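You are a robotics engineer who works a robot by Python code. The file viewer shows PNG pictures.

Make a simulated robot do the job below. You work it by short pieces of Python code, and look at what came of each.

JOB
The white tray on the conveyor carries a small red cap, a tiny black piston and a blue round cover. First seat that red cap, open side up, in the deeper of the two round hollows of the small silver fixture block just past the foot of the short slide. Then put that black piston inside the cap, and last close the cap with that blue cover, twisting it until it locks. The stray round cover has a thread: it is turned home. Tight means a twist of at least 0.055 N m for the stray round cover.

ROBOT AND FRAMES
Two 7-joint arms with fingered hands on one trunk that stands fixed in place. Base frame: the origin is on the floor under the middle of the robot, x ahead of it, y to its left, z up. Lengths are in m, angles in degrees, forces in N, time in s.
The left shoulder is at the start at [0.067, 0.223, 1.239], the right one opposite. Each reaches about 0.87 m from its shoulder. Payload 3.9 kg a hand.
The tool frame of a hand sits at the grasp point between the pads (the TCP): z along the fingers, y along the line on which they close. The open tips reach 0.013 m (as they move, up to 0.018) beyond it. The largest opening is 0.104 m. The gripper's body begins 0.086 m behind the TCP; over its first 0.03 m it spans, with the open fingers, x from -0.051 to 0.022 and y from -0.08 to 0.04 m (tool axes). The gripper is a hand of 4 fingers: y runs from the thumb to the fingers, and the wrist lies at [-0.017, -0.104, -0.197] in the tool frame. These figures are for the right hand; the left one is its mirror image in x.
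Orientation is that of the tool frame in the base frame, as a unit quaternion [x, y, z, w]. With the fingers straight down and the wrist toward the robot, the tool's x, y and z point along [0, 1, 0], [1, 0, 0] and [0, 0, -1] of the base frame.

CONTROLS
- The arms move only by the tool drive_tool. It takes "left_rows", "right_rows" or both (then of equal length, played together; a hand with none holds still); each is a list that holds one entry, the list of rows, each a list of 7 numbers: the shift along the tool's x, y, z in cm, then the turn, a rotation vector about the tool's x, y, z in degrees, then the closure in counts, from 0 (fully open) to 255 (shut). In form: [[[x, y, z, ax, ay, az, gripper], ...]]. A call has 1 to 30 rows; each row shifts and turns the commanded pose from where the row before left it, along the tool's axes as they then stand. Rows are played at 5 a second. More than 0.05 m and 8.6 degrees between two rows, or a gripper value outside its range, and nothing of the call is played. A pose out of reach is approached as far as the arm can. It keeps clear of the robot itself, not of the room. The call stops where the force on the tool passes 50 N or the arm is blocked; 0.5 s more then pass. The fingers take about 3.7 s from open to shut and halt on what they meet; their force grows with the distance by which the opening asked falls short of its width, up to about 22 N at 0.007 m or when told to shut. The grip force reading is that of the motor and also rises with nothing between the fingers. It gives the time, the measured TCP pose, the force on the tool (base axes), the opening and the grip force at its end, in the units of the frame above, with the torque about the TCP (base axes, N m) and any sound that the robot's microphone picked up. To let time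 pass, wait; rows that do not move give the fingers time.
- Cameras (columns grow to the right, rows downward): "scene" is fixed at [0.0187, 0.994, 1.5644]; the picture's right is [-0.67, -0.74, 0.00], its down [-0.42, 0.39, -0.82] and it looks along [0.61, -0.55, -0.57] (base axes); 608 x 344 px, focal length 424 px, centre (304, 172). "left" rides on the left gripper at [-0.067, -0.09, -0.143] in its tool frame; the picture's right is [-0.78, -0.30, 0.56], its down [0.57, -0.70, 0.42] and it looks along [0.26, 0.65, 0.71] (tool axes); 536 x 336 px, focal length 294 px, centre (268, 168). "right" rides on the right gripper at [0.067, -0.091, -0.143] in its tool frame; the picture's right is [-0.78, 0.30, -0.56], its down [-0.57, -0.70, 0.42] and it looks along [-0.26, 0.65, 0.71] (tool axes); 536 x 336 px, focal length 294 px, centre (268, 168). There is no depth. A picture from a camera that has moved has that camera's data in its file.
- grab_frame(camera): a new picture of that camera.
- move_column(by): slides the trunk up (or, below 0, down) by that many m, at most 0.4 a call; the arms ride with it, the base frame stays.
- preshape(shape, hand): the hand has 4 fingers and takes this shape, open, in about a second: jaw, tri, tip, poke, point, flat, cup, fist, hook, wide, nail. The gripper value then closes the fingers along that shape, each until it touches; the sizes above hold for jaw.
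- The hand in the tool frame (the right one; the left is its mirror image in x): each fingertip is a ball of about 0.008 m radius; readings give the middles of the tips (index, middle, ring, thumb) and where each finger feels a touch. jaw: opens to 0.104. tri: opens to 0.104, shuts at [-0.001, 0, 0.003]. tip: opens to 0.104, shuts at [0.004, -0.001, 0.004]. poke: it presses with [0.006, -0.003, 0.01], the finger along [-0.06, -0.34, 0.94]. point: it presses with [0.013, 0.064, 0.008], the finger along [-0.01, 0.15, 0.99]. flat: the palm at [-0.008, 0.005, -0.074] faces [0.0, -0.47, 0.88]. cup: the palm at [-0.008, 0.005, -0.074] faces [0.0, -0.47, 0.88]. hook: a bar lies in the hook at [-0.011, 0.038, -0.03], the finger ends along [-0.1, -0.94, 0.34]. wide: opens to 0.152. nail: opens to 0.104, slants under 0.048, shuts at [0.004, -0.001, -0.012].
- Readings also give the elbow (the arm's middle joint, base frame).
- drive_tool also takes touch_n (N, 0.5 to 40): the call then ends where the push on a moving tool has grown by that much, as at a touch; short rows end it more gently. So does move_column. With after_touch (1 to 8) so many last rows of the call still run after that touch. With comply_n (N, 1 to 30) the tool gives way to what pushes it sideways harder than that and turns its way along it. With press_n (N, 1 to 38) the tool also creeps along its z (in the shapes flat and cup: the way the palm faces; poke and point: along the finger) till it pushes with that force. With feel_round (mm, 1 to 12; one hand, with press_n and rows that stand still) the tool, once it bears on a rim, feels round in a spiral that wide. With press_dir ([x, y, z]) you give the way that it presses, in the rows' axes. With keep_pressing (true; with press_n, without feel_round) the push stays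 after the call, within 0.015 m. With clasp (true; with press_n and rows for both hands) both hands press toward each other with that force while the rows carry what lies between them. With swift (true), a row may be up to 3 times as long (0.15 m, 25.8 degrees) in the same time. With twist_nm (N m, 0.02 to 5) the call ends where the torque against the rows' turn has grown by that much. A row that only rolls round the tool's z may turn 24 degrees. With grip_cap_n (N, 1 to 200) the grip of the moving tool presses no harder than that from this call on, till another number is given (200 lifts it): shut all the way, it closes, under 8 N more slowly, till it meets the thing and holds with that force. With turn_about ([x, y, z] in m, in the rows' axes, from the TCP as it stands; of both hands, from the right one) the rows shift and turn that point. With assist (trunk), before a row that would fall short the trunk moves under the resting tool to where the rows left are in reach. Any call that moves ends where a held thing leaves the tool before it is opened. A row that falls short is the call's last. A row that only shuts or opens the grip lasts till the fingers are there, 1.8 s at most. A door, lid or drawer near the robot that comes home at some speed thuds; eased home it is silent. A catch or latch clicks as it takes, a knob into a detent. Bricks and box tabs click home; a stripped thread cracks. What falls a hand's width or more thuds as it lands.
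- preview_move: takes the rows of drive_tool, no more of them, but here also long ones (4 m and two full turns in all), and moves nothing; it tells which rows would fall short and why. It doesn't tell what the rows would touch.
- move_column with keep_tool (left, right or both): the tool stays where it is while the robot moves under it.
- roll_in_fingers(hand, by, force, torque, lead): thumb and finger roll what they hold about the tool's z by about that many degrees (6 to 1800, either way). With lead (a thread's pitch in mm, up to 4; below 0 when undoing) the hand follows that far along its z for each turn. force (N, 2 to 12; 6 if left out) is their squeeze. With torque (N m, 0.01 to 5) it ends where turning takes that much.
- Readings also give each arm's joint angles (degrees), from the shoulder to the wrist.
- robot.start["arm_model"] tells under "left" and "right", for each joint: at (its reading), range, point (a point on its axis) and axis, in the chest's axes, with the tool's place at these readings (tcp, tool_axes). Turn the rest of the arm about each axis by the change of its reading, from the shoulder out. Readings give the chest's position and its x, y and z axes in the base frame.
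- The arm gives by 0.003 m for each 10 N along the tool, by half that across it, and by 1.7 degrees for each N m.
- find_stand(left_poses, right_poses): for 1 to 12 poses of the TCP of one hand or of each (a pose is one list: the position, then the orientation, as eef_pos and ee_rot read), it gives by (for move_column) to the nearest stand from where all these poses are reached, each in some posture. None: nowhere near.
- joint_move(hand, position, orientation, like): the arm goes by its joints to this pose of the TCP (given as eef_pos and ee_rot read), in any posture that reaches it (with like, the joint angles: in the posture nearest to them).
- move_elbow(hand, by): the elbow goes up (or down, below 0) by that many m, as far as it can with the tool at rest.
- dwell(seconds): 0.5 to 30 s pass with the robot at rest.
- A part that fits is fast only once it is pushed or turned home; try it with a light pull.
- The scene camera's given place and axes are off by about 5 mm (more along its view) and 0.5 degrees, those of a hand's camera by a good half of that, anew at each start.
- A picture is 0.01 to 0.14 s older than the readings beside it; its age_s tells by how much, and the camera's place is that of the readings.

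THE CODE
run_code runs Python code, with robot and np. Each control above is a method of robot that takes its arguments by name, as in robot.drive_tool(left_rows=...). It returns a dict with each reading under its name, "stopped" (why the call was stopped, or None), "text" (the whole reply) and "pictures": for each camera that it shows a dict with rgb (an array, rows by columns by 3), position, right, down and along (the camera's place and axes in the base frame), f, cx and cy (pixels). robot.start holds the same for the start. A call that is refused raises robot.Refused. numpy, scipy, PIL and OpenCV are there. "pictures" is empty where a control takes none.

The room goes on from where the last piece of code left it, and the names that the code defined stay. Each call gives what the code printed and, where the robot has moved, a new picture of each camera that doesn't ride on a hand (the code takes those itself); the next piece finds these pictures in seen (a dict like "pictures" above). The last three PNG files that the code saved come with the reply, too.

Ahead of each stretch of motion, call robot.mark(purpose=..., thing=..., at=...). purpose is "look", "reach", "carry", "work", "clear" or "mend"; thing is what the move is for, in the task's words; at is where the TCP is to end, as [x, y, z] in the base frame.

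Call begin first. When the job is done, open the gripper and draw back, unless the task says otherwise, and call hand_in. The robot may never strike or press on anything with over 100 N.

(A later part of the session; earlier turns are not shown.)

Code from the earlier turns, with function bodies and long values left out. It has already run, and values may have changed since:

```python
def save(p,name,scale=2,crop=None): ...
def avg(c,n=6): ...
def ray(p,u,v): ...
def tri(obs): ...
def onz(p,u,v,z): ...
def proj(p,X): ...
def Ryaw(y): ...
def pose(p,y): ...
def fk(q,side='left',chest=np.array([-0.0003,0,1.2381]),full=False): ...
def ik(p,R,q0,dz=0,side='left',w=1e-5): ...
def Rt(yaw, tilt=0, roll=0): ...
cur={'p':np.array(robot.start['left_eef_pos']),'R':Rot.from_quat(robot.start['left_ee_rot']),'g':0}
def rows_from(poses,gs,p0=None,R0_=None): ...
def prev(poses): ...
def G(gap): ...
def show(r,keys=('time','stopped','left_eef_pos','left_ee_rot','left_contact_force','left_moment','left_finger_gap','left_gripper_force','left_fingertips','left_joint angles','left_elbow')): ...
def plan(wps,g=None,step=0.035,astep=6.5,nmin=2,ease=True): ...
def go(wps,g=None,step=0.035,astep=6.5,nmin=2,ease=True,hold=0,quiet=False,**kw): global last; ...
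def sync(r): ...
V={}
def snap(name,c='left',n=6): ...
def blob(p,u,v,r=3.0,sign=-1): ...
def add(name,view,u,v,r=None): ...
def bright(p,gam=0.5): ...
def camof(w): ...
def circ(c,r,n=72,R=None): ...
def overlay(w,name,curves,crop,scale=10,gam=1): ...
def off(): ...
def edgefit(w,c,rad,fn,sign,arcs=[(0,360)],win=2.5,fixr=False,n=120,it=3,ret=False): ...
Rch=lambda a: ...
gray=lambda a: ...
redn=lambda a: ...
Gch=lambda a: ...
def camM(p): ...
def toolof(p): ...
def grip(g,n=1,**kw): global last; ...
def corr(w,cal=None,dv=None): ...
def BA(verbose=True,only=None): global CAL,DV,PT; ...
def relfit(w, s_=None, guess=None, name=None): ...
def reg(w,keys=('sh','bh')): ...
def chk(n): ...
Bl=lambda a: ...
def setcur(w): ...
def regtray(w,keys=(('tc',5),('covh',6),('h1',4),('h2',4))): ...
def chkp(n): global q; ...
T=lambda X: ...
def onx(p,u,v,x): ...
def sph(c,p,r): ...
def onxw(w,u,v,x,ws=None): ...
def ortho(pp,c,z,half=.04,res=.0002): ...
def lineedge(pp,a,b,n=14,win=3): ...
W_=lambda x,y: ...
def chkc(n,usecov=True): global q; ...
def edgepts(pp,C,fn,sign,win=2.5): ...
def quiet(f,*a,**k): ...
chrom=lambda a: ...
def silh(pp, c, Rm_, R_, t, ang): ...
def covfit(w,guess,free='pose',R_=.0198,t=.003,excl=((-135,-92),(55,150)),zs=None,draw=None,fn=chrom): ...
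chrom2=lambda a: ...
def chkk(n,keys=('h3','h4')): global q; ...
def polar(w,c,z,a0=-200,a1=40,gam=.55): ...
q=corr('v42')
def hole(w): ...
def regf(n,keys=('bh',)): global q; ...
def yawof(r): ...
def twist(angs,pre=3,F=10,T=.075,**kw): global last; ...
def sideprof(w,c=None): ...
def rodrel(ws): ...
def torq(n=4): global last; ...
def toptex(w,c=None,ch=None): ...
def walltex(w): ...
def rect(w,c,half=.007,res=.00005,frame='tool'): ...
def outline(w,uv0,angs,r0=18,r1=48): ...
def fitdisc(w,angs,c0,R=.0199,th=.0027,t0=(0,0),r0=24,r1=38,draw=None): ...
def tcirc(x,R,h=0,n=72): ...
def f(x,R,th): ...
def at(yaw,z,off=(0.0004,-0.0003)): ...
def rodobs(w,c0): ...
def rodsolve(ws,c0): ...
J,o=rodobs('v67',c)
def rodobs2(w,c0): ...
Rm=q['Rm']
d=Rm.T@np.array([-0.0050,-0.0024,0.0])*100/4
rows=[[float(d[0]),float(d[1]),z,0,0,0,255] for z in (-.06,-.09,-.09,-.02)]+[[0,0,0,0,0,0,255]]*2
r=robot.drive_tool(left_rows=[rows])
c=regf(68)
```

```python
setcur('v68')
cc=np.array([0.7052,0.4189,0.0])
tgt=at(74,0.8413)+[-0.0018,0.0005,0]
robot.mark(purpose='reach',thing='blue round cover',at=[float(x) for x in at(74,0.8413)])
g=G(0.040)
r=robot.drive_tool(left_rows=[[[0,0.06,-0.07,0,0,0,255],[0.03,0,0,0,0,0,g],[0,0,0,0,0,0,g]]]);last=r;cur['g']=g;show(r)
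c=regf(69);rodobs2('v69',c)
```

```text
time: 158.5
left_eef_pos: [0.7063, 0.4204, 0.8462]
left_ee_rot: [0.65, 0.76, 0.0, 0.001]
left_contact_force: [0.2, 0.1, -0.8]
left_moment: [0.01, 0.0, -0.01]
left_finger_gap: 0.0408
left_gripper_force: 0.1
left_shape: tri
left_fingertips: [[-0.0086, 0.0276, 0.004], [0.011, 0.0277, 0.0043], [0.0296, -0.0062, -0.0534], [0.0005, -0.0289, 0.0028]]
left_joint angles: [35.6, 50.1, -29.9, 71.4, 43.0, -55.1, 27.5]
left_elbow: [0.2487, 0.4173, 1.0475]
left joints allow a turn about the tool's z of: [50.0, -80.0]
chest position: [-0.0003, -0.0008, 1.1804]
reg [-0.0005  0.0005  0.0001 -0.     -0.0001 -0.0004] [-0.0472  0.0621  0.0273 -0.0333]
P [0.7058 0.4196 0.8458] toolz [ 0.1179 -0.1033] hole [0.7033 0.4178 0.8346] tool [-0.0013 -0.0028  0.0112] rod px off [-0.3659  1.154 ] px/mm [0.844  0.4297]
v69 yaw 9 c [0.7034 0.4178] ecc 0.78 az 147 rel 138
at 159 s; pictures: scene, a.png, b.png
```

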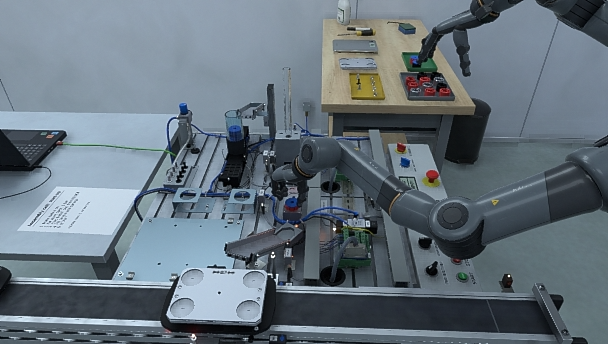

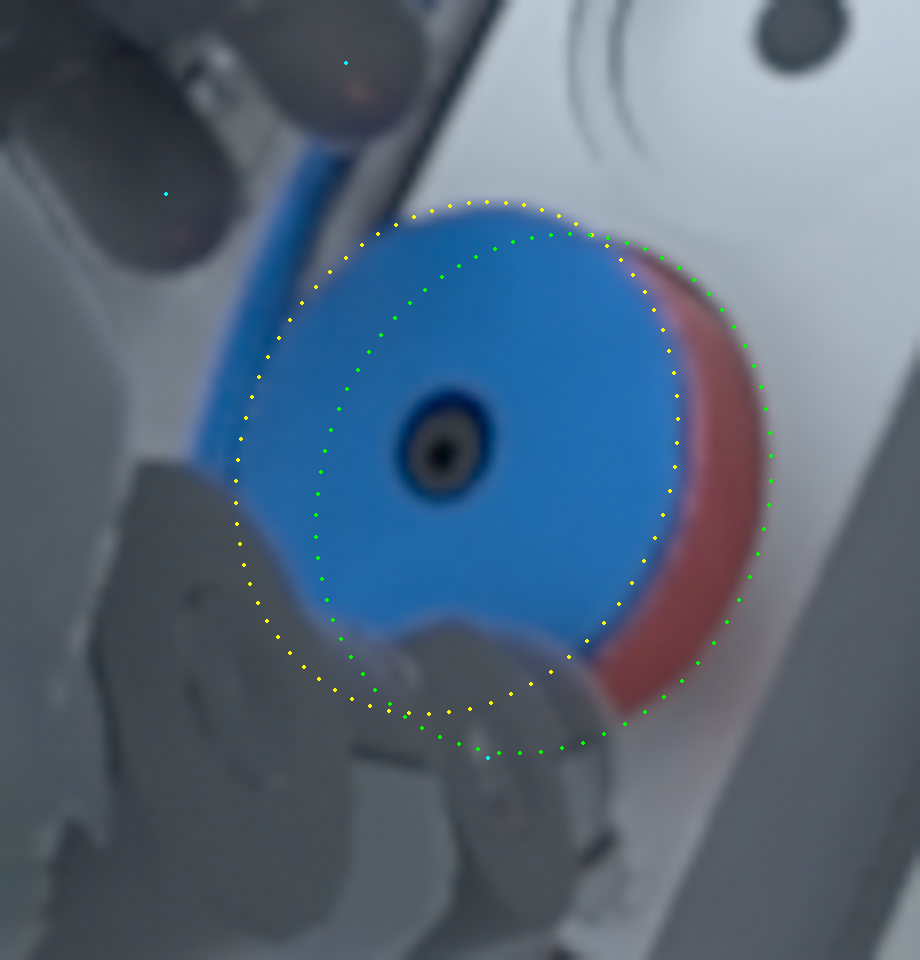

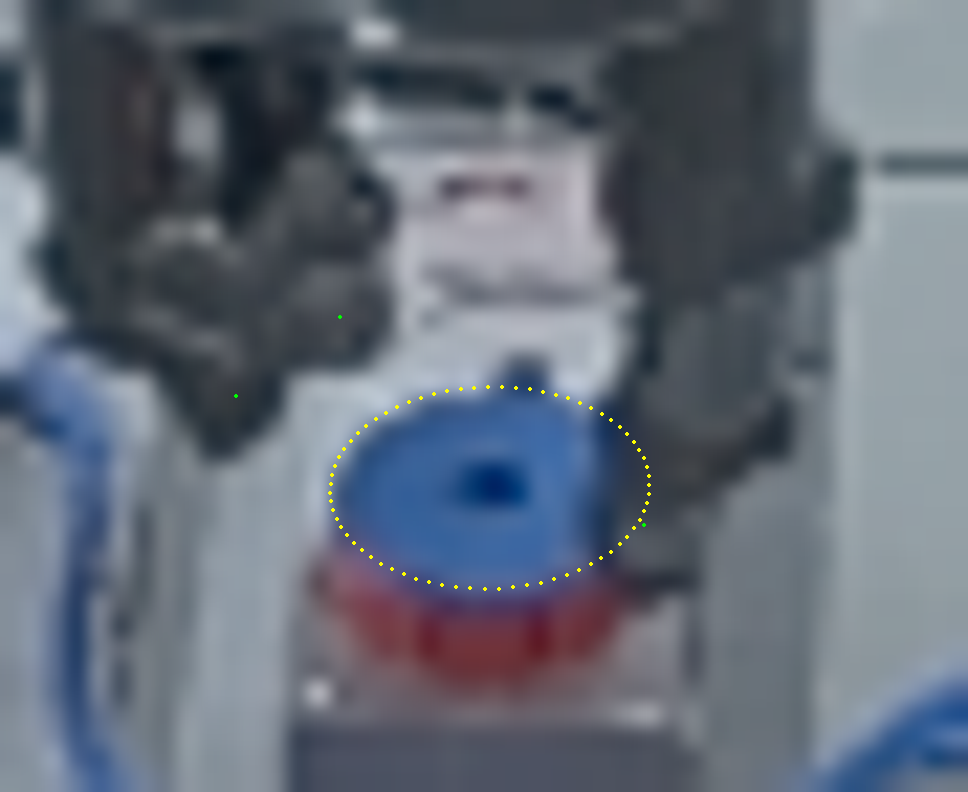

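```python
setcur('v69')
cc=np.array([0.7036,0.4178,0.0])
tgt=at(74,0.8412)+[-0.0015,0.0003,0]
robot.mark(purpose='reach',thing='blue round cover',at=[float(x) for x in at(74,0.8412)])
r=go([(at(35,0.8455),Rt(35)),(tgt,Rt(74))],astep=7.5,hold=1)
snap('v70',n=12);snap('s70','scene')
c=regf(70,keys=('h3','h4'));rodobs2('v70',c);rodsolve(['v69','v70'],c)
```

```text
13 rows
time: 161.3
left_eef_pos: [0.7044, 0.418, 0.8413]
left_ee_rot: [0.139, 0.99, 0.0, 0.0]
left_contact_force: [-0.7, 0.1, 0.0]
left_moment: [-0.03, -0.01, 0.04]
left_finger_gap: 0.0408
left_gripper_force: 0.0
left_shape: tri
left_fingertips: [[-0.0086, 0.0276, 0.004], [0.011, 0.0277, 0.0043], [0.0296, -0.0062, -0.0534], [0.0005, -0.0289, 0.0028]]
left_joint angles: [47.3, 32.3, -31.4, 51.7, 12.0, -85.7, 89.6]
left_elbow: [0.3098, 0.3286, 1.039]
left joints allow a turn about the tool's z of: [120.0, -20.0]
chest position: [-0.0002, -0.001, 1.1804]
reg [ 0.0012  0.0003  0.0005  0.0006 -0.0005 -0.0005] [ 0.0125 -0.0326  0.0088 -0.0661]
P [0.7048 0.417  0.8409] toolz [-0.0809 -0.0814] hole [0.7035 0.4178 0.8346] tool [0.0015 0.0003 0.0063] rod px off [-0.8686  0.2944] px/mm [0.8871 0.4403]
v70 yaw 74 c [0.7035 0.4178] ecc 0.65 az 152 rel 78
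['v69', 'v70'] mm [-0.57  0.43 -0.1 ] az 143.0 res [ 0.05  0.   -0.03 -0.04]
at 161 s; pictures: scene, a.png, b.png
```

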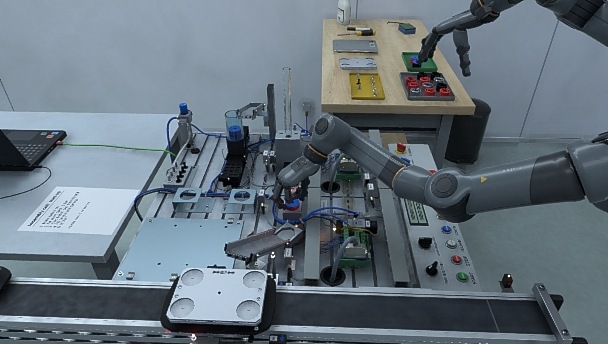

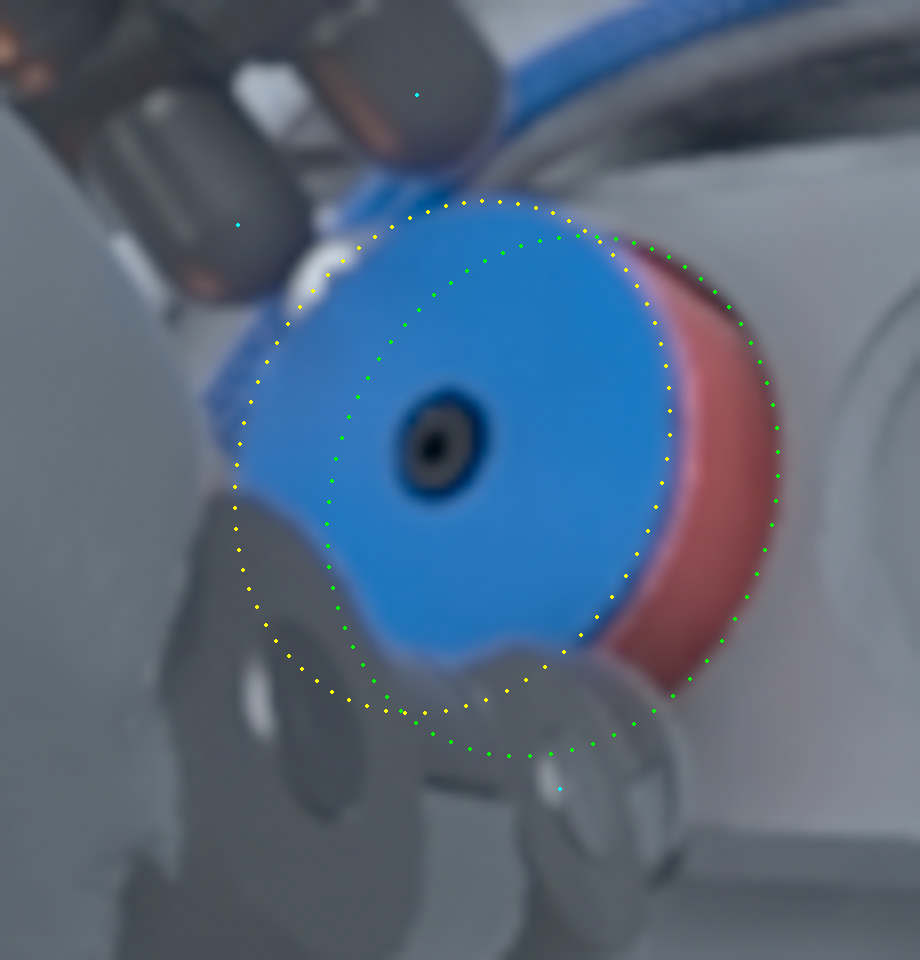

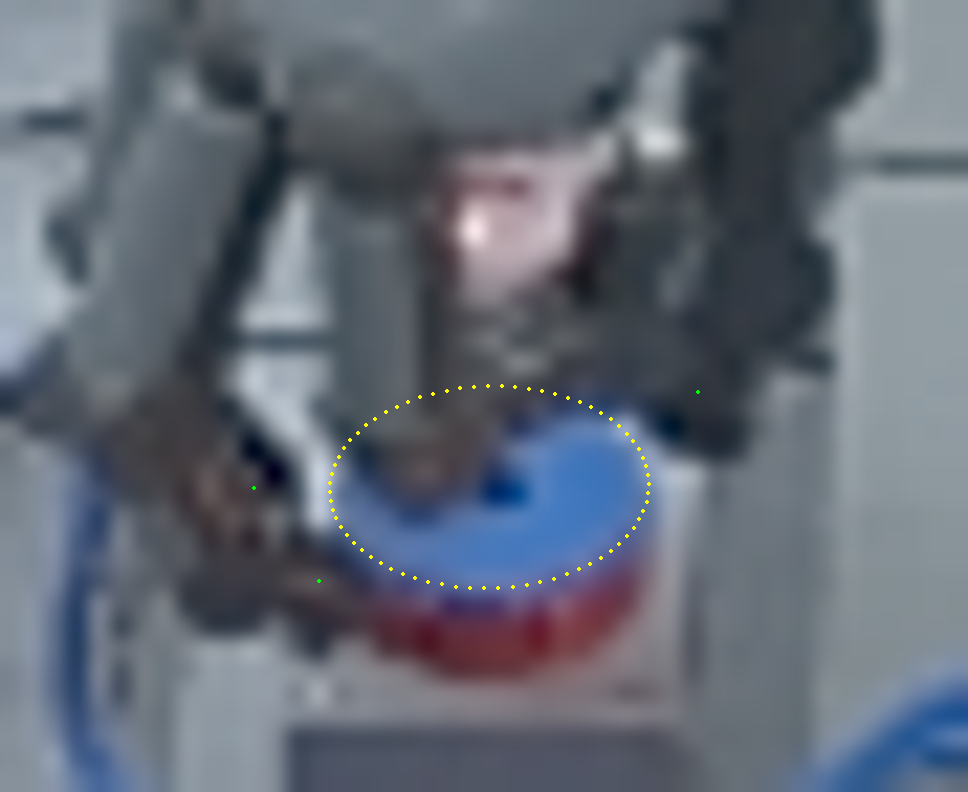

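```python
robot.mark(purpose='reach',thing='blue round cover',at=[0.7042,0.4176,0.8420])
g=cur['g'];GP=G(0.0255)
r=robot.drive_tool(left_rows=[[[0.06,0.04,-0.09,0,0,0,GP]]+[[0,0,0,0,0,0,GP]]*3]);last=r;cur['g']=GP;show(r)
robot.mark(purpose='work',thing='blue round cover',at=[0.7042,0.4176,0.8420])
r=robot.drive_tool(left_rows=[[[0,0,0,0,0,0,GP]]*5],press_n=6,keep_pressing=True);last=r;show(r)
snap('v71',n=12);snap('s71','scene')
c=regf(71,keys=('h3','h4'));rodobs2('v71',c)
```

```text
time: 162.6
left_eef_pos: [0.7033, 0.4185, 0.8435]
left_ee_rot: [0.14, 0.99, 0.0, 0.001]
left_contact_force: [0.2, 0.8, 6.2]
left_mean force: [0.16, -0.11, 2.57]
left_moment: [-0.08, 0.0, 0.01]
left_finger_gap: 0.0276
left_gripper_force: 12.2
left_shape: tri
left_fingertips: [[-0.0074, 0.0189, 0.0031], [0.0105, 0.0213, 0.0032], [0.0298, -0.0071, -0.0592], [0.0002, -0.0183, 0.0023]]
left_touch: [[-0.0071, 0.0182, 0.0101], [0.0066, 0.0187, 0.0115], -, [0.0014, -0.0193, 0.0102]]
left_joint angles: [47.2, 32.5, -31.3, 52.1, 11.9, -85.9, 89.5]
left_elbow: [0.3098, 0.3289, 1.0389]
left joints allow a turn about the tool's z of: [120.0, -20.0]
chest position: [-0.0008, 0.0007, 1.1806]
time: 163.8
left_eef_pos: [0.7032, 0.4185, 0.8437]
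left_ee_rot: [0.14, 0.99, 0.002, 0.002]
left_contact_force: [0.5, 0.7, 6.4]
left_mean force: [0.66, 0.78, 5.37]
left_still pressing with: 6
left_moment: [-0.02, -0.02, 0.01]
left_finger_gap: 0.0269
left_gripper_force: 5.1
left_shape: tri
left_fingertips: [[-0.0098, 0.0197, 0.0037], [0.0105, 0.0213, 0.0032], [0.0299, -0.0038, -0.0629], [-0.0001, -0.0186, 0.0021]]
left_touch: [[-0.0087, 0.0172, 0.0102], [0.007, 0.018, 0.0115], -, [0.0011, -0.0193, 0.0098]]
left_joint angles: [47.2, 32.5, -31.3, 52.2, 11.8, -85.9, 89.6]
left_elbow: [0.3098, 0.3289, 1.0389]
left joints allow a turn about the tool's z of: [120.0, -20.0]
chest position: [-0.0009, 0.0006, 1.1806]
reg [ 0.0006  0.001  -0.0001 -0.0009  0.0003 -0.0005] [-0.051  -0.0646  0.0966  0.0332]
P [0.7041 0.4179 0.8441] toolz [0.1807 0.1934] hole [0.7036 0.4183 0.8346] tool [0.0007 0.0002 0.0095] rod px off [0.0648 1.1879] px/mm [0.8614 0.4423]
v71 yaw 74 c [0.7035 0.4183] ecc 0.73 az 236 rel 162
at 164 s; pictures: scene, a.png, b.png
```

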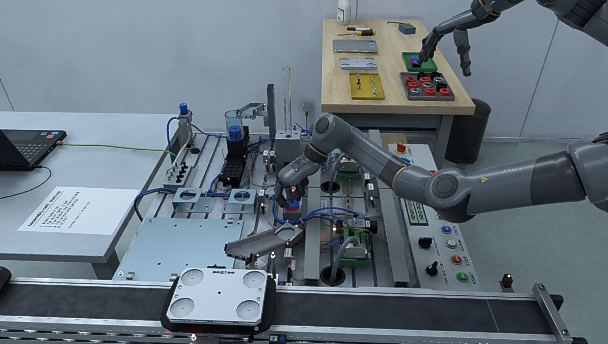

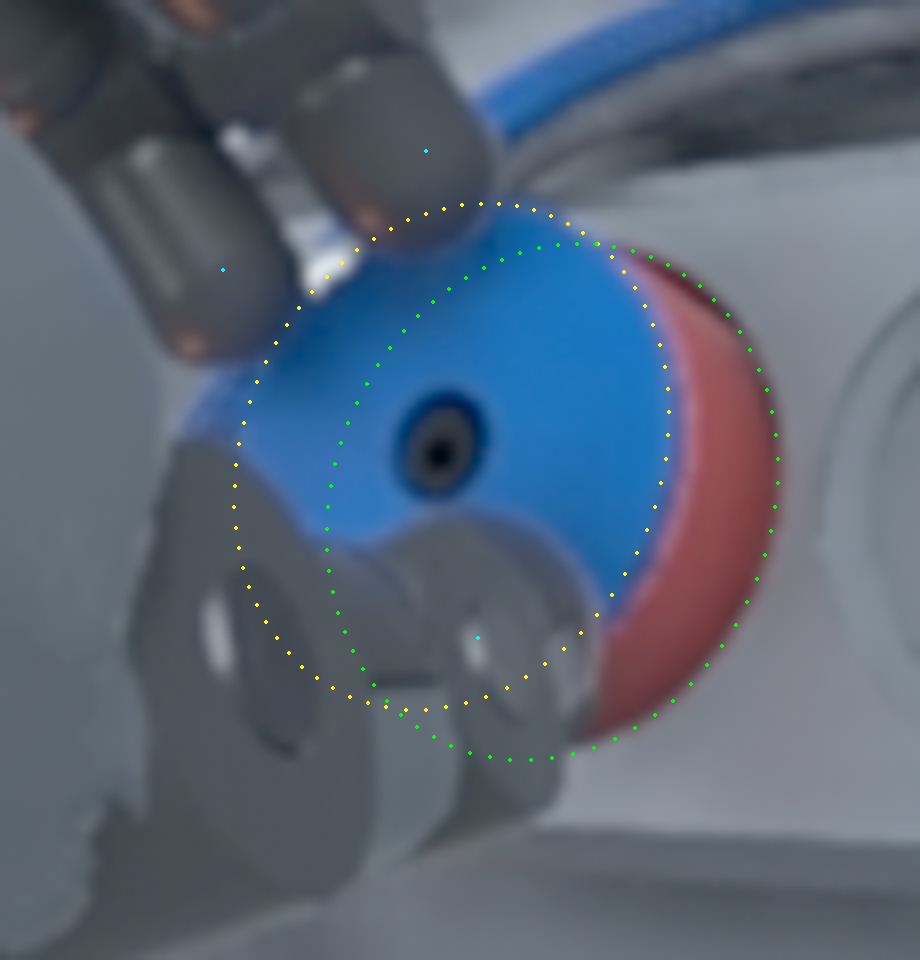

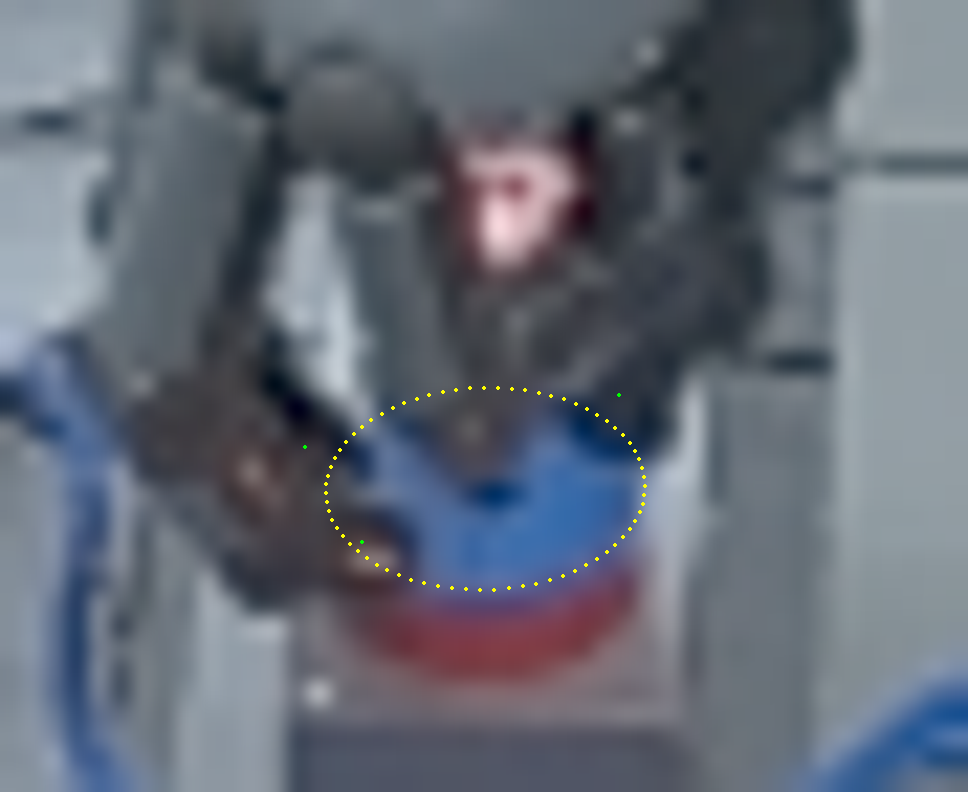

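```python
robot.mark(purpose='work',thing='blue round cover',at=[0.7042,0.4178,0.8435])
rows=[[0,0,0,0,0,0,GP]]*4+[[0,0,0,0,0,3,GP]]*15
r=robot.drive_tool(left_rows=[rows],turn_about=[0.0007,.0002,.010],twist_nm=0.13,press_n=12,keep_pressing=True);last=r;sync(r);show(r);print(yawof(r))
if not r['stopped']: torq(3)
snap('v72',n=12);snap('s72','scene')
c=regf(72,keys=('bh',) if yawof(r)<50 else ('h3','h4'));rodobs2('v72',c)
```

```text
time: 169.3
left_eef_pos: [0.7039, 0.4177, 0.8438]
left_ee_rot: [0.506, 0.863, 0.002, 0.005]
left_contact_force: [0.6, 0.3, 11.9]
left_still pressing with: 12
left_moment: [-0.05, -0.01, 0.07]
left_finger_gap: 0.0262
left_gripper_force: 6.6
left_shape: tri
left_fingertips: [[-0.0098, 0.0197, 0.0037], [0.0108, 0.0208, 0.0044], [0.0303, -0.0053, -0.0642], [-0.0026, -0.0175, 0.0021]]
left_touch: [[-0.0085, 0.0173, 0.0103], [0.0067, 0.0187, 0.0112], -, [-0.0007, -0.0192, 0.0102]]
left_joint angles: [34.9, 44.2, -27.8, 71.2, 25.6, -64.1, 50.9]
left_elbow: [0.2561, 0.3971, 1.0267]
left joints allow a turn about the tool's z of: [70.0, -60.0]
chest position: [-0.0023, -0.0007, 1.1809]
29.23313371095348
169.8 [0.02, -0.03, 0.05] [0.9, 0.07, 11.84] [0.7043, 0.418, 0.8436] [[-0.0083, 0.0182, 0.0097], [0.0077, 0.0173, 0.0105], None, [-0.0008, -0.0189, 0.0108]] []
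170.3 [-0.02, -0.07, 0.08] [0.56, 0.05, 11.59] [0.7044, 0.418, 0.8434] [[-0.0086, 0.0179, 0.0103], [0.0074, 0.0186, 0.0112], None, [-0.0001, -0.0194, 0.0101]] []
170.8 [-0.04, -0.06, 0.03] [0.15, -0.19, 11.64] [0.7044, 0.4179, 0.8435] [[-0.0074, 0.0183, 0.0097], [0.0072, 0.0175, 0.0114], None, [-0.0006, -0.0198, 0.0104]] []
[-0.0133 -0.0533  0.0533]
reg [-0.0006 -0.0002  0.0002 -0.0003 -0.0003 -0.0002] [-0.0094  0.0736  0.0076 -0.049 ]
P [0.7041 0.4169 0.844 ] toolz [ 0.6508 -0.2305] hole [0.7044 0.4171 0.8346] tool [0.0002 0.0002 0.0094] rod px off [0.1528 1.0962] px/mm [0.8536 0.4559]
v72 yaw 29 c [0.7044 0.4171] ecc 0.73 az 196 rel 167
at 171 s; pictures: scene, a.png, b.png
```

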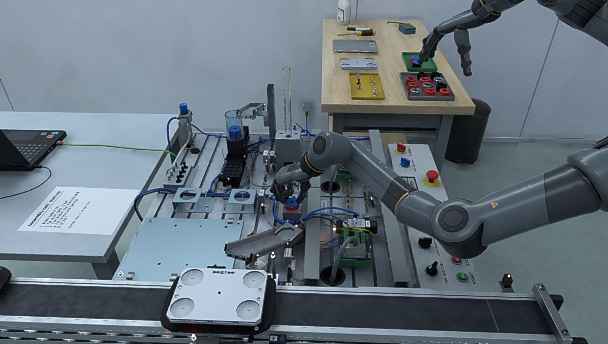

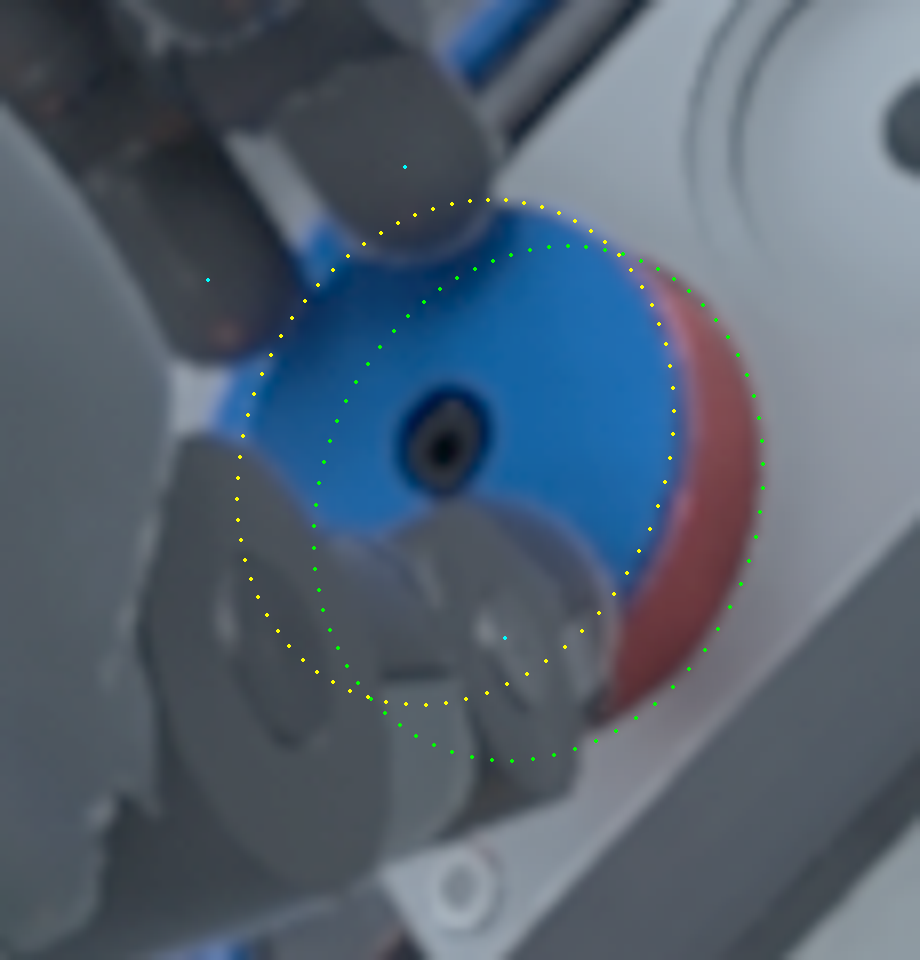

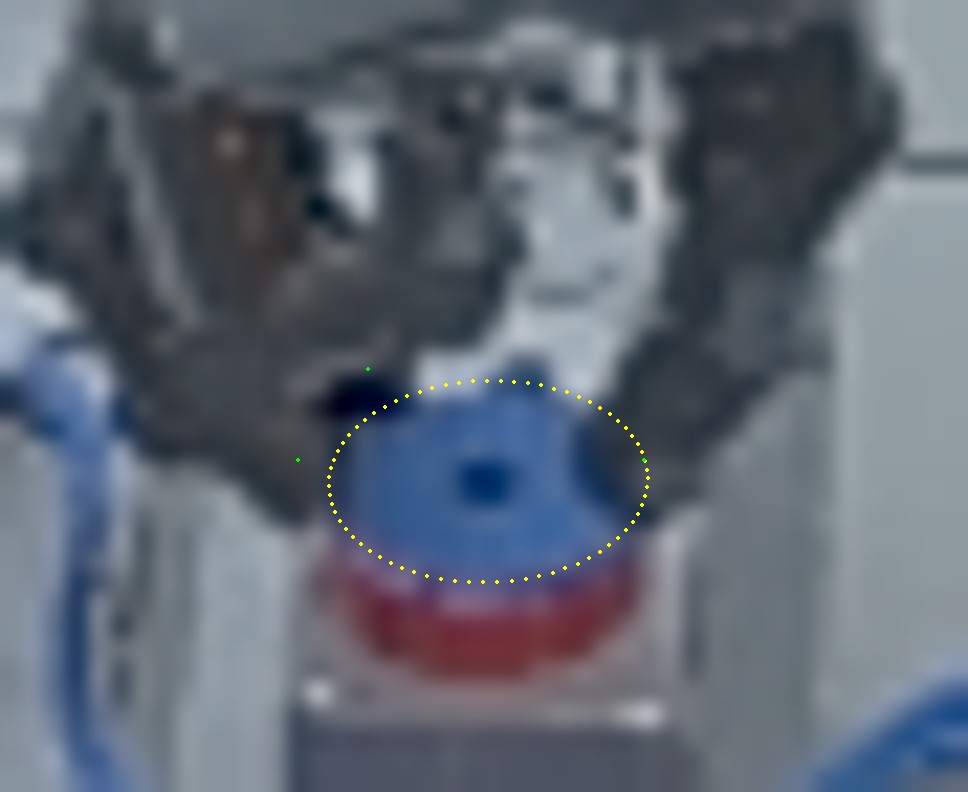

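```python
robot.mark(purpose='work',thing='blue round cover',at=[0.7044,0.4172,0.8435])
rows=[[0,0,0,0,0,0,GP]]*3+[[0,0,0,0,0,2.5,GP]]*14
r=robot.drive_tool(left_rows=[rows],turn_about=[0.0004,.0002,.010],twist_nm=0.08,press_n=20,keep_pressing=True);last=r;sync(r);show(r);print(yawof(r))
if not r['stopped']: torq(3)
snap('v73',n=12);snap('s73','scene')
c=regf(73);rodobs2('v73',c)
```

```text
time: 174.0
left_eef_pos: [0.7068, 0.419, 0.844]
left_ee_rot: [0.571, 0.821, 0.006, 0.006]
left_contact_force: [0.0, 0.0, 4.3]
left_moment: [-0.01, 0.06, 0.02]
left_finger_gap: 0.0273
left_gripper_force: 7.2
left_shape: tri
left_fingertips: [[-0.0076, 0.0183, 0.0026], [0.0117, 0.0208, 0.0025], [0.0299, -0.006, -0.0638], [-0.0009, -0.0189, 0.0027]]
left_touch: [[-0.0077, 0.0165, 0.01], [0.0067, 0.0183, 0.0115], -, [0.0011, -0.0203, 0.0092]]
left_joint angles: [34.3, 45.9, -27.5, 71.8, 30.8, -59.6, 41.2]
left_elbow: [0.2493, 0.399, 1.033]
left joints allow a turn about the tool's z of: [60.0, -70.0]
chest position: [-0.0016, -0.0004, 1.1793]
stopped in row 8 (left hand): the torque grew by the amount asked; the commanded pose is now the measured one
20.36472649198119
reg [ 0.0007  0.0005 -0.0001  0.0003  0.0001  0.0009] [ 0.0246 -0.0682 -0.0534  0.0491]
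P [0.7062 0.4169 0.8447] toolz [0.9622 0.1678] hole [0.7059 0.4179 0.8346] tool [ 0.0011 -0.0001  0.0101] rod px off [-0.0278  1.0397] px/mm [0.8646 0.4555]
v73 yaw 20 c [0.7059 0.4179] ecc 0.65 az 176 rel 156
at 174 s; pictures: scene, a.png, b.png
```

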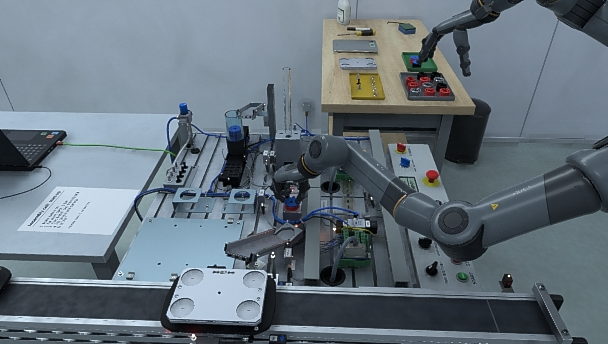

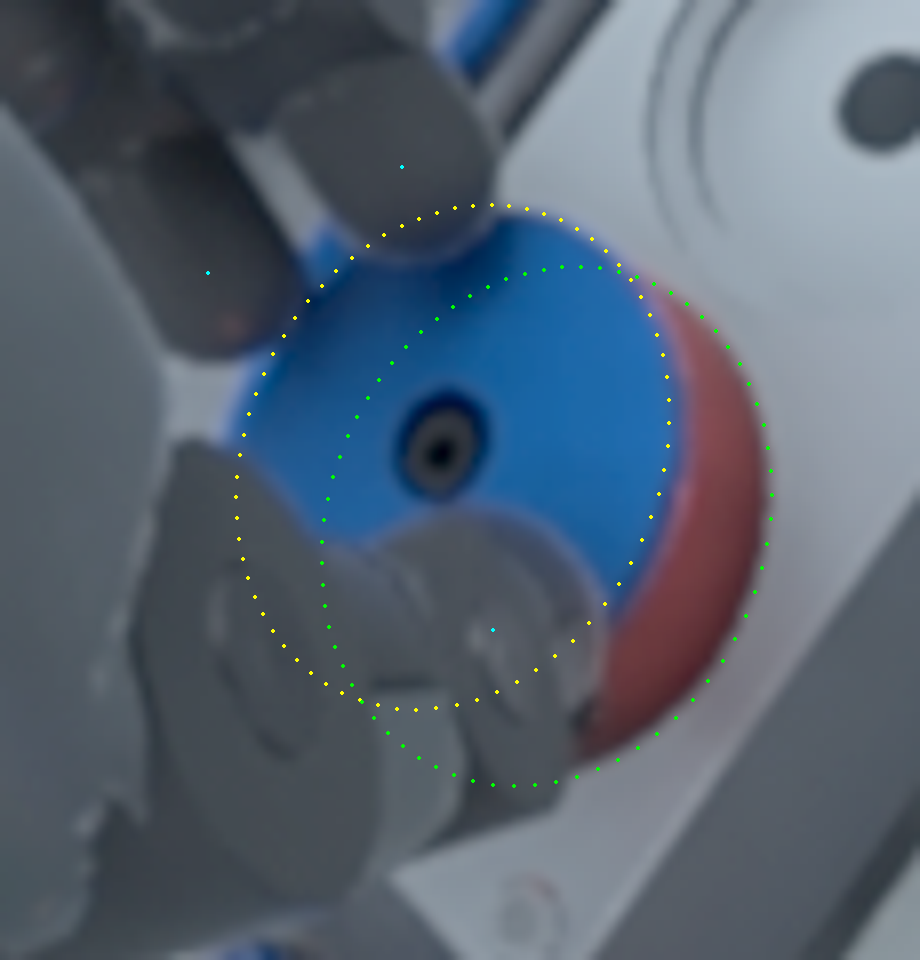

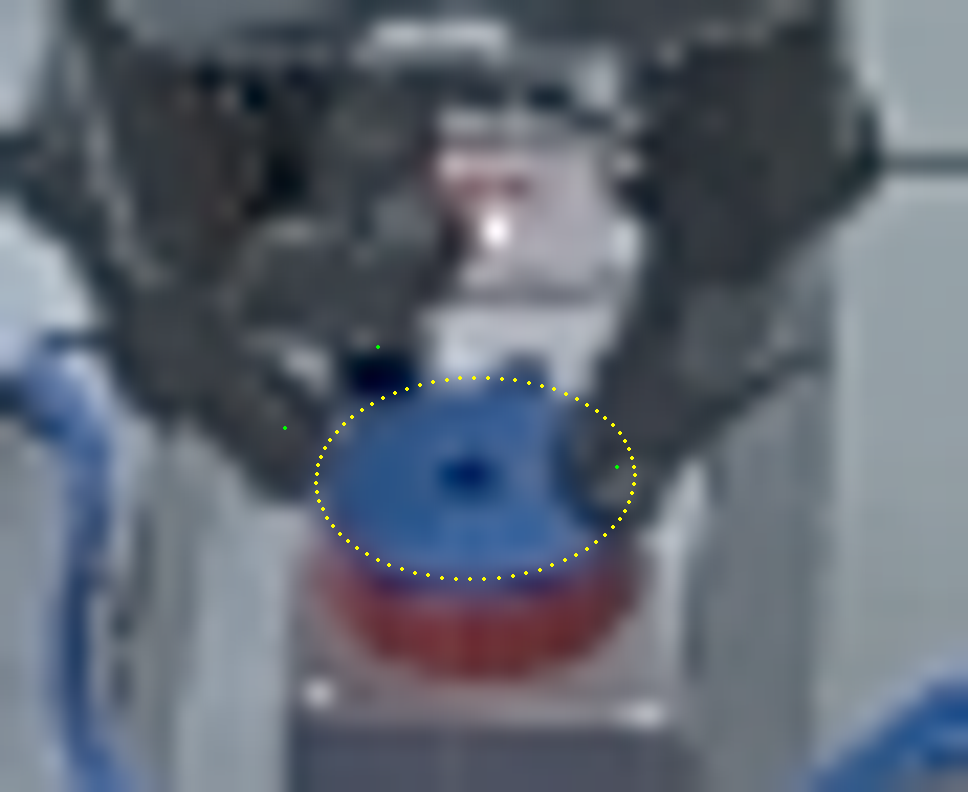

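```python
robot.mark(purpose='work',thing='blue round cover',at=[0.6995,0.4150,0.8445])
rows=[[0.005,-0.12,0,0,0,0,GP]]*8+[[0,0,0,0,0,0,GP]]*3
r=robot.drive_tool(left_rows=[rows],press_n=5,keep_pressing=True,grip_cap_n=22);last=r;sync(r);show(r)
snap('v74',n=12);snap('s74','scene')
c=regf(74);rodobs2('v74',c)
```

```text
time: 176.5
left_eef_pos: [0.7004, 0.4169, 0.8444]
left_ee_rot: [0.572, 0.82, 0.01, 0.009]
left_contact_force: [3.6, 1.5, 6.0]
left_mean force: [4.71, 1.99, 5.33]
left_still pressing with: 5
left_moment: [0.03, -0.1, 0.04]
left_finger_gap: 0.0283
left_gripper_force: 9.6
left_shape: tri
left_fingertips: [[-0.009, 0.0211, 0.0045], [0.0111, 0.0244, 0.0038], [0.0306, -0.0037, -0.0649], [-0.0005, -0.0157, 0.0013]]
left_touch: [[-0.0072, 0.0205, 0.0108], [0.0063, 0.0209, 0.0115], -, [-0.0001, -0.0166, 0.0097]]
left_joint angles: [32.3, 46.7, -26.8, 74.7, 30.0, -59.9, 42.2]
left_elbow: [0.2424, 0.4081, 1.0262]
left joints allow a turn about the tool's z of: [70.0, -80.0]
chest position: [0.001, -0.0009, 1.1795]
reg [-0.0001  0.0005  0.0006 -0.0002 -0.0004 -0.0003] [-0.0699  0.0412  0.0296 -0.0491]
P [0.7003 0.4159 0.8442] toolz [1.5529 0.1823] hole [0.7033 0.4172 0.8346] tool [0.0002 0.003  0.0097] rod px off [0.1418 1.0434] px/mm [0.8613 0.4871]
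v74 yaw 20 c [0.7033 0.4172] ecc 0.68 az 187 rel 167
at 177 s; pictures: scene, a.png, b.png
```

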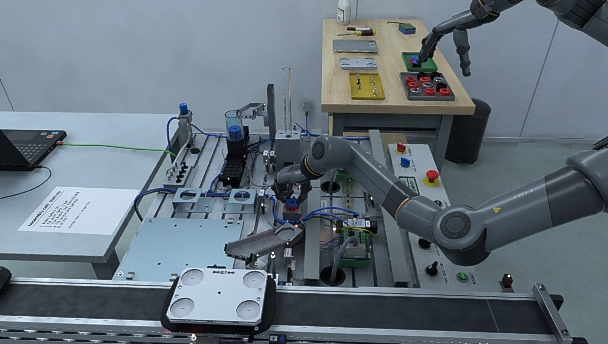

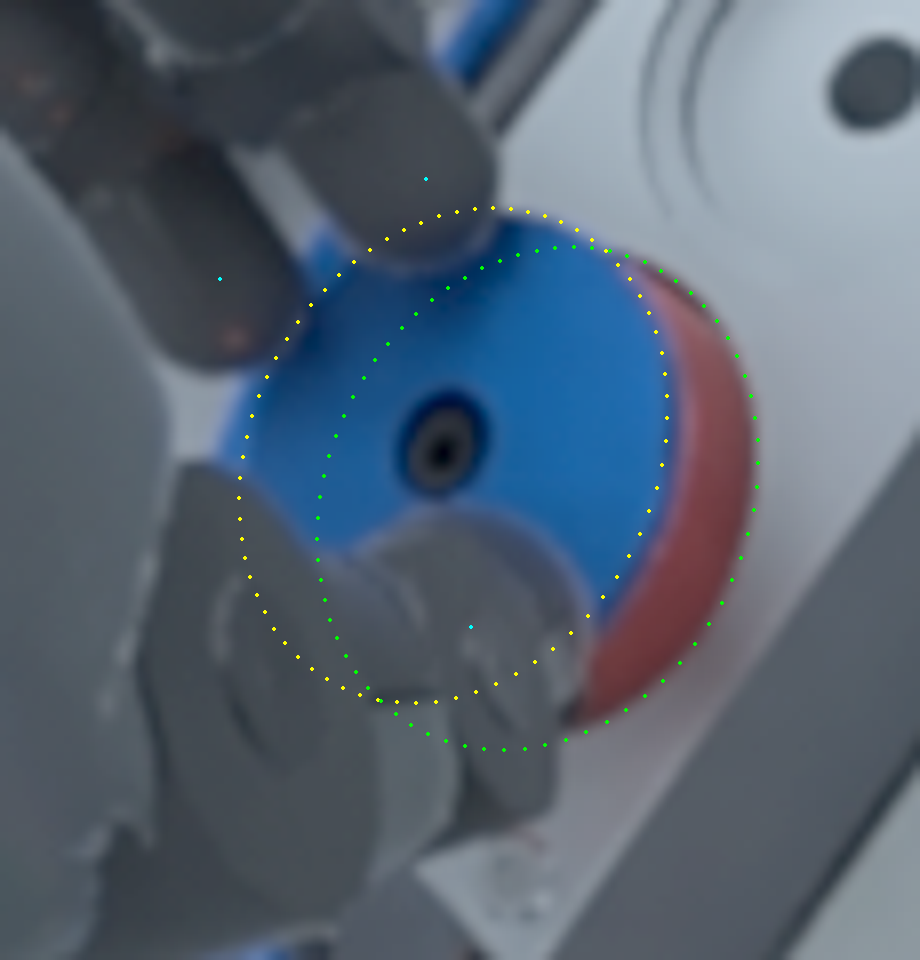

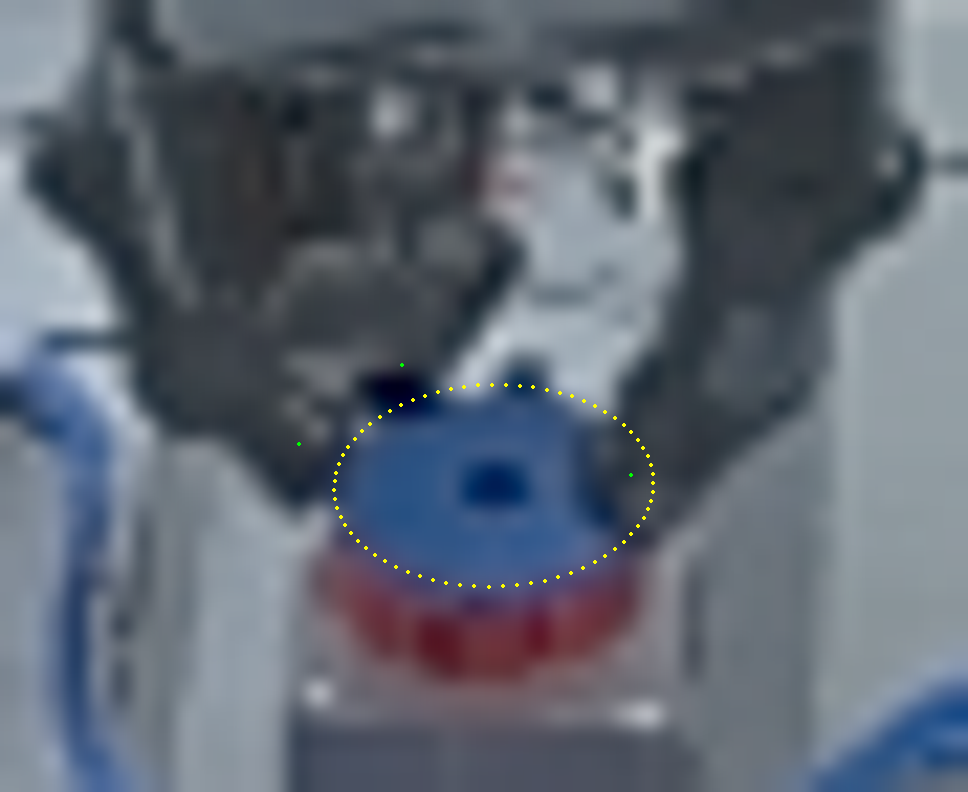

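```python
robot.mark(purpose='work',thing='blue round cover',at=[0.6980,0.4200,0.8445])
rows=[[0,-0.14,0,0.45,0,0,GP]]*4+[[0,0,0,0,0,3,GP]]*14
r=robot.drive_tool(left_rows=[rows],turn_about=[0.0003,.012,.010],twist_nm=0.13,press_n=5.5,keep_pressing=True);last=r;sync(r);show(r);print(yawof(r))
if not r['stopped']: torq(3)
snap('v75',n=12);snap('s75','scene')
c=regf(75);rodobs2('v75',c)
```

```text
time: 178.1
left_eef_pos: [0.6994, 0.4181, 0.8477]
left_ee_rot: [0.571, 0.821, 0.004, 0.005]
left_contact_force: [3.6, 1.6, 1.7]
left_moment: [0.08, -0.08, 0.0]
left_finger_gap: 0.0265
left_gripper_force: 0.1
left_shape: tri
left_fingertips: [[-0.009, 0.0211, 0.0045], [0.0112, 0.0242, 0.0054], [0.0302, -0.0064, -0.0574], [0.0002, -0.022, 0.0023]]
left_touch: [[-0.0064, 0.0208, 0.0126], [0.0069, 0.0221, 0.0126], -, -]
left_joint angles: [32.7, 46.9, -26.5, 74.9, 30.9, -61.2, 41.7]
left_elbow: [0.2433, 0.4087, 1.0299]
left joints allow a turn about the tool's z of: [70.0, -80.0]
chest position: [0.0008, -0.0007, 1.1795]
stopped in row 4 (left hand): the torque grew by the amount asked; the commanded pose is now the measured one
20.36457189408233
reg [-0.0007  0.0005 -0.0003  0.0002  0.0003 -0.0002] [-0.0274  0.0456  0.0157  0.0089]
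P [0.6986 0.4168 0.8477] toolz [0.7762 0.0166] hole [0.7029 0.4181 0.8346] tool [-0.0003  0.0043  0.0132] rod px off [0.0457 0.9913] px/mm [0.8317 0.4617]
v75 yaw 20 c [0.703  0.4182] ecc 0.82 az 188 rel 168
at 178 s; pictures: scene, a.png, b.png
```

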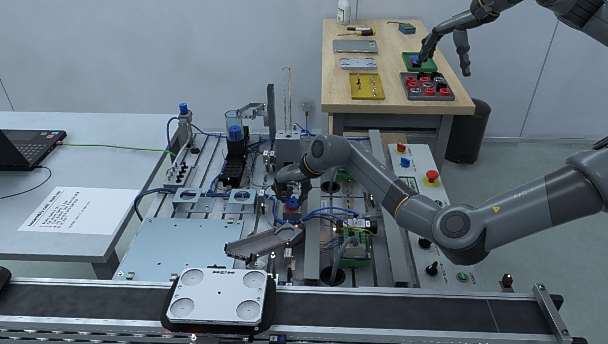

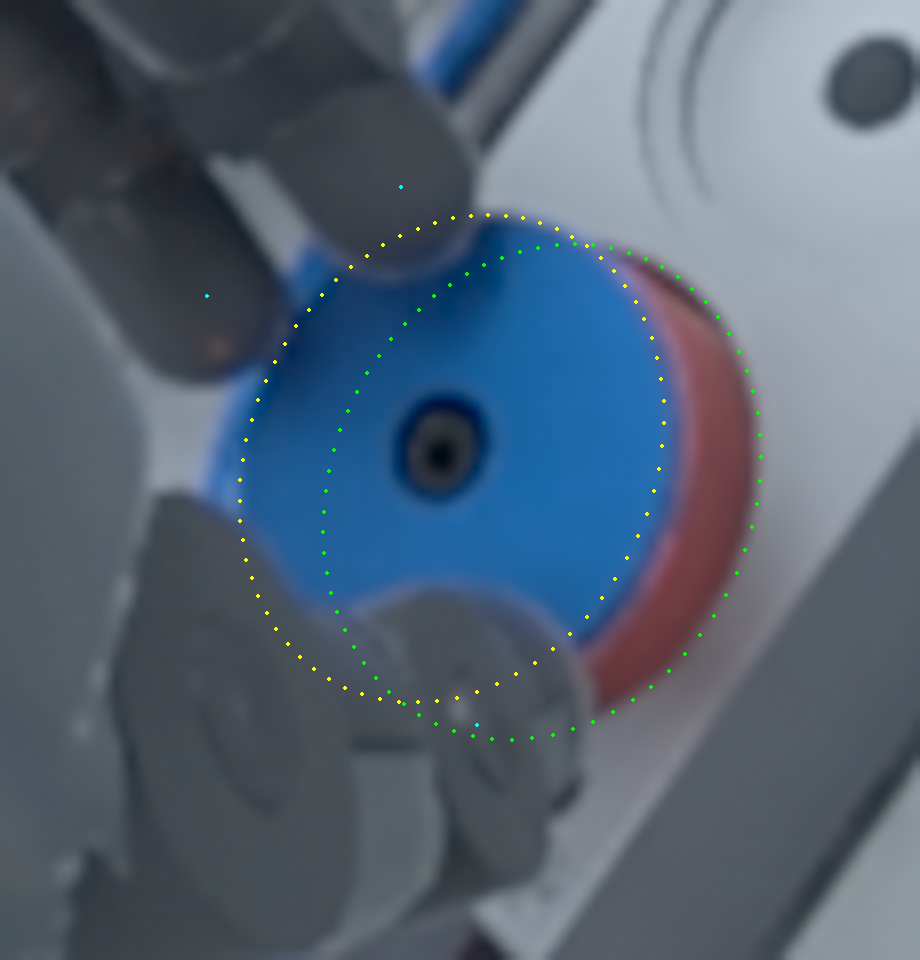

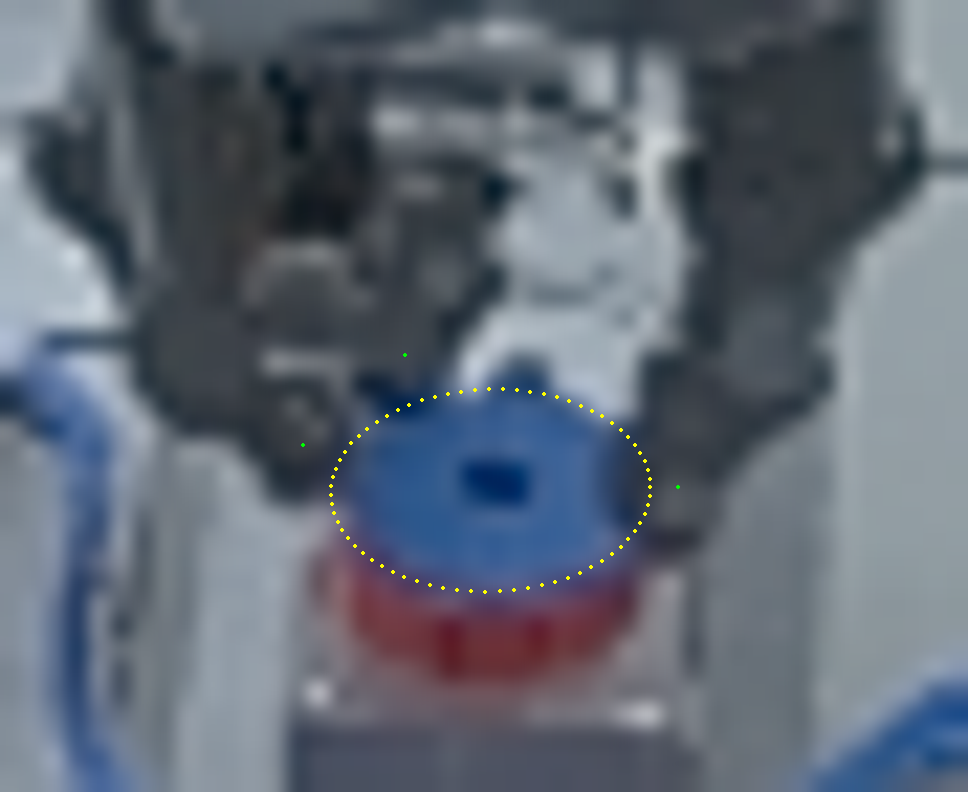

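```python
robot.mark(purpose='mend',thing='red cap',at=[0.6995,0.4160,0.8442])
rows=[[0,0.04,0.05,0,0,0,GP]]*3+[[0,0,0,0,0,0,GP]]*5
r=robot.drive_tool(left_rows=[rows],press_n=10,keep_pressing=True);last=r;sync(r);show(r)
snap('v76',n=12);snap('s76','scene')
c=regf(76);rodobs2('v76',c)
```

```text
time: 179.9
left_eef_pos: [0.7018, 0.419, 0.8441]
left_ee_rot: [0.571, 0.821, 0.008, 0.009]
left_contact_force: [5.2, 3.7, 10.0]
left_mean force: [4.7, 3.22, 8.86]
left_still pressing with: 10
left_moment: [0.03, -0.2, -0.01]
left_finger_gap: 0.026
left_gripper_force: 0.1
left_shape: tri
left_fingertips: [[-0.0094, 0.0183, 0.0043], [0.0112, 0.0215, 0.0042], [0.031, -0.0073, -0.0549], [-0.0007, -0.0224, 0.003]]
left_touch: [[-0.0084, 0.0197, 0.011], [0.0073, 0.0187, 0.0122], -, [-0.0017, -0.0185, 0.0099]]
left_joint angles: [32.9, 46.4, -26.7, 73.6, 30.3, -59.8, 41.7]
left_elbow: [0.2423, 0.4058, 1.0284]
left joints allow a turn about the tool's z of: [60.0, -80.0]
chest position: [-0.0004, 0.0006, 1.1798]
reg [-0.0008  0.0002  0.0002  0.      0.0001 -0.0011] [-0.0899  0.0563  0.0829 -0.0194]
P [0.7015 0.4178 0.8447] toolz [1.3176 0.208 ] hole [0.7031 0.4176 0.8346] tool [-0.0007  0.0013  0.0102] rod px off [0.1511 0.8255] px/mm [0.8572 0.4764]
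v76 yaw 20 c [0.7031 0.4176] ecc 0.57 az 189 rel 169
at 180 s; pictures: scene, a.png, b.png
```

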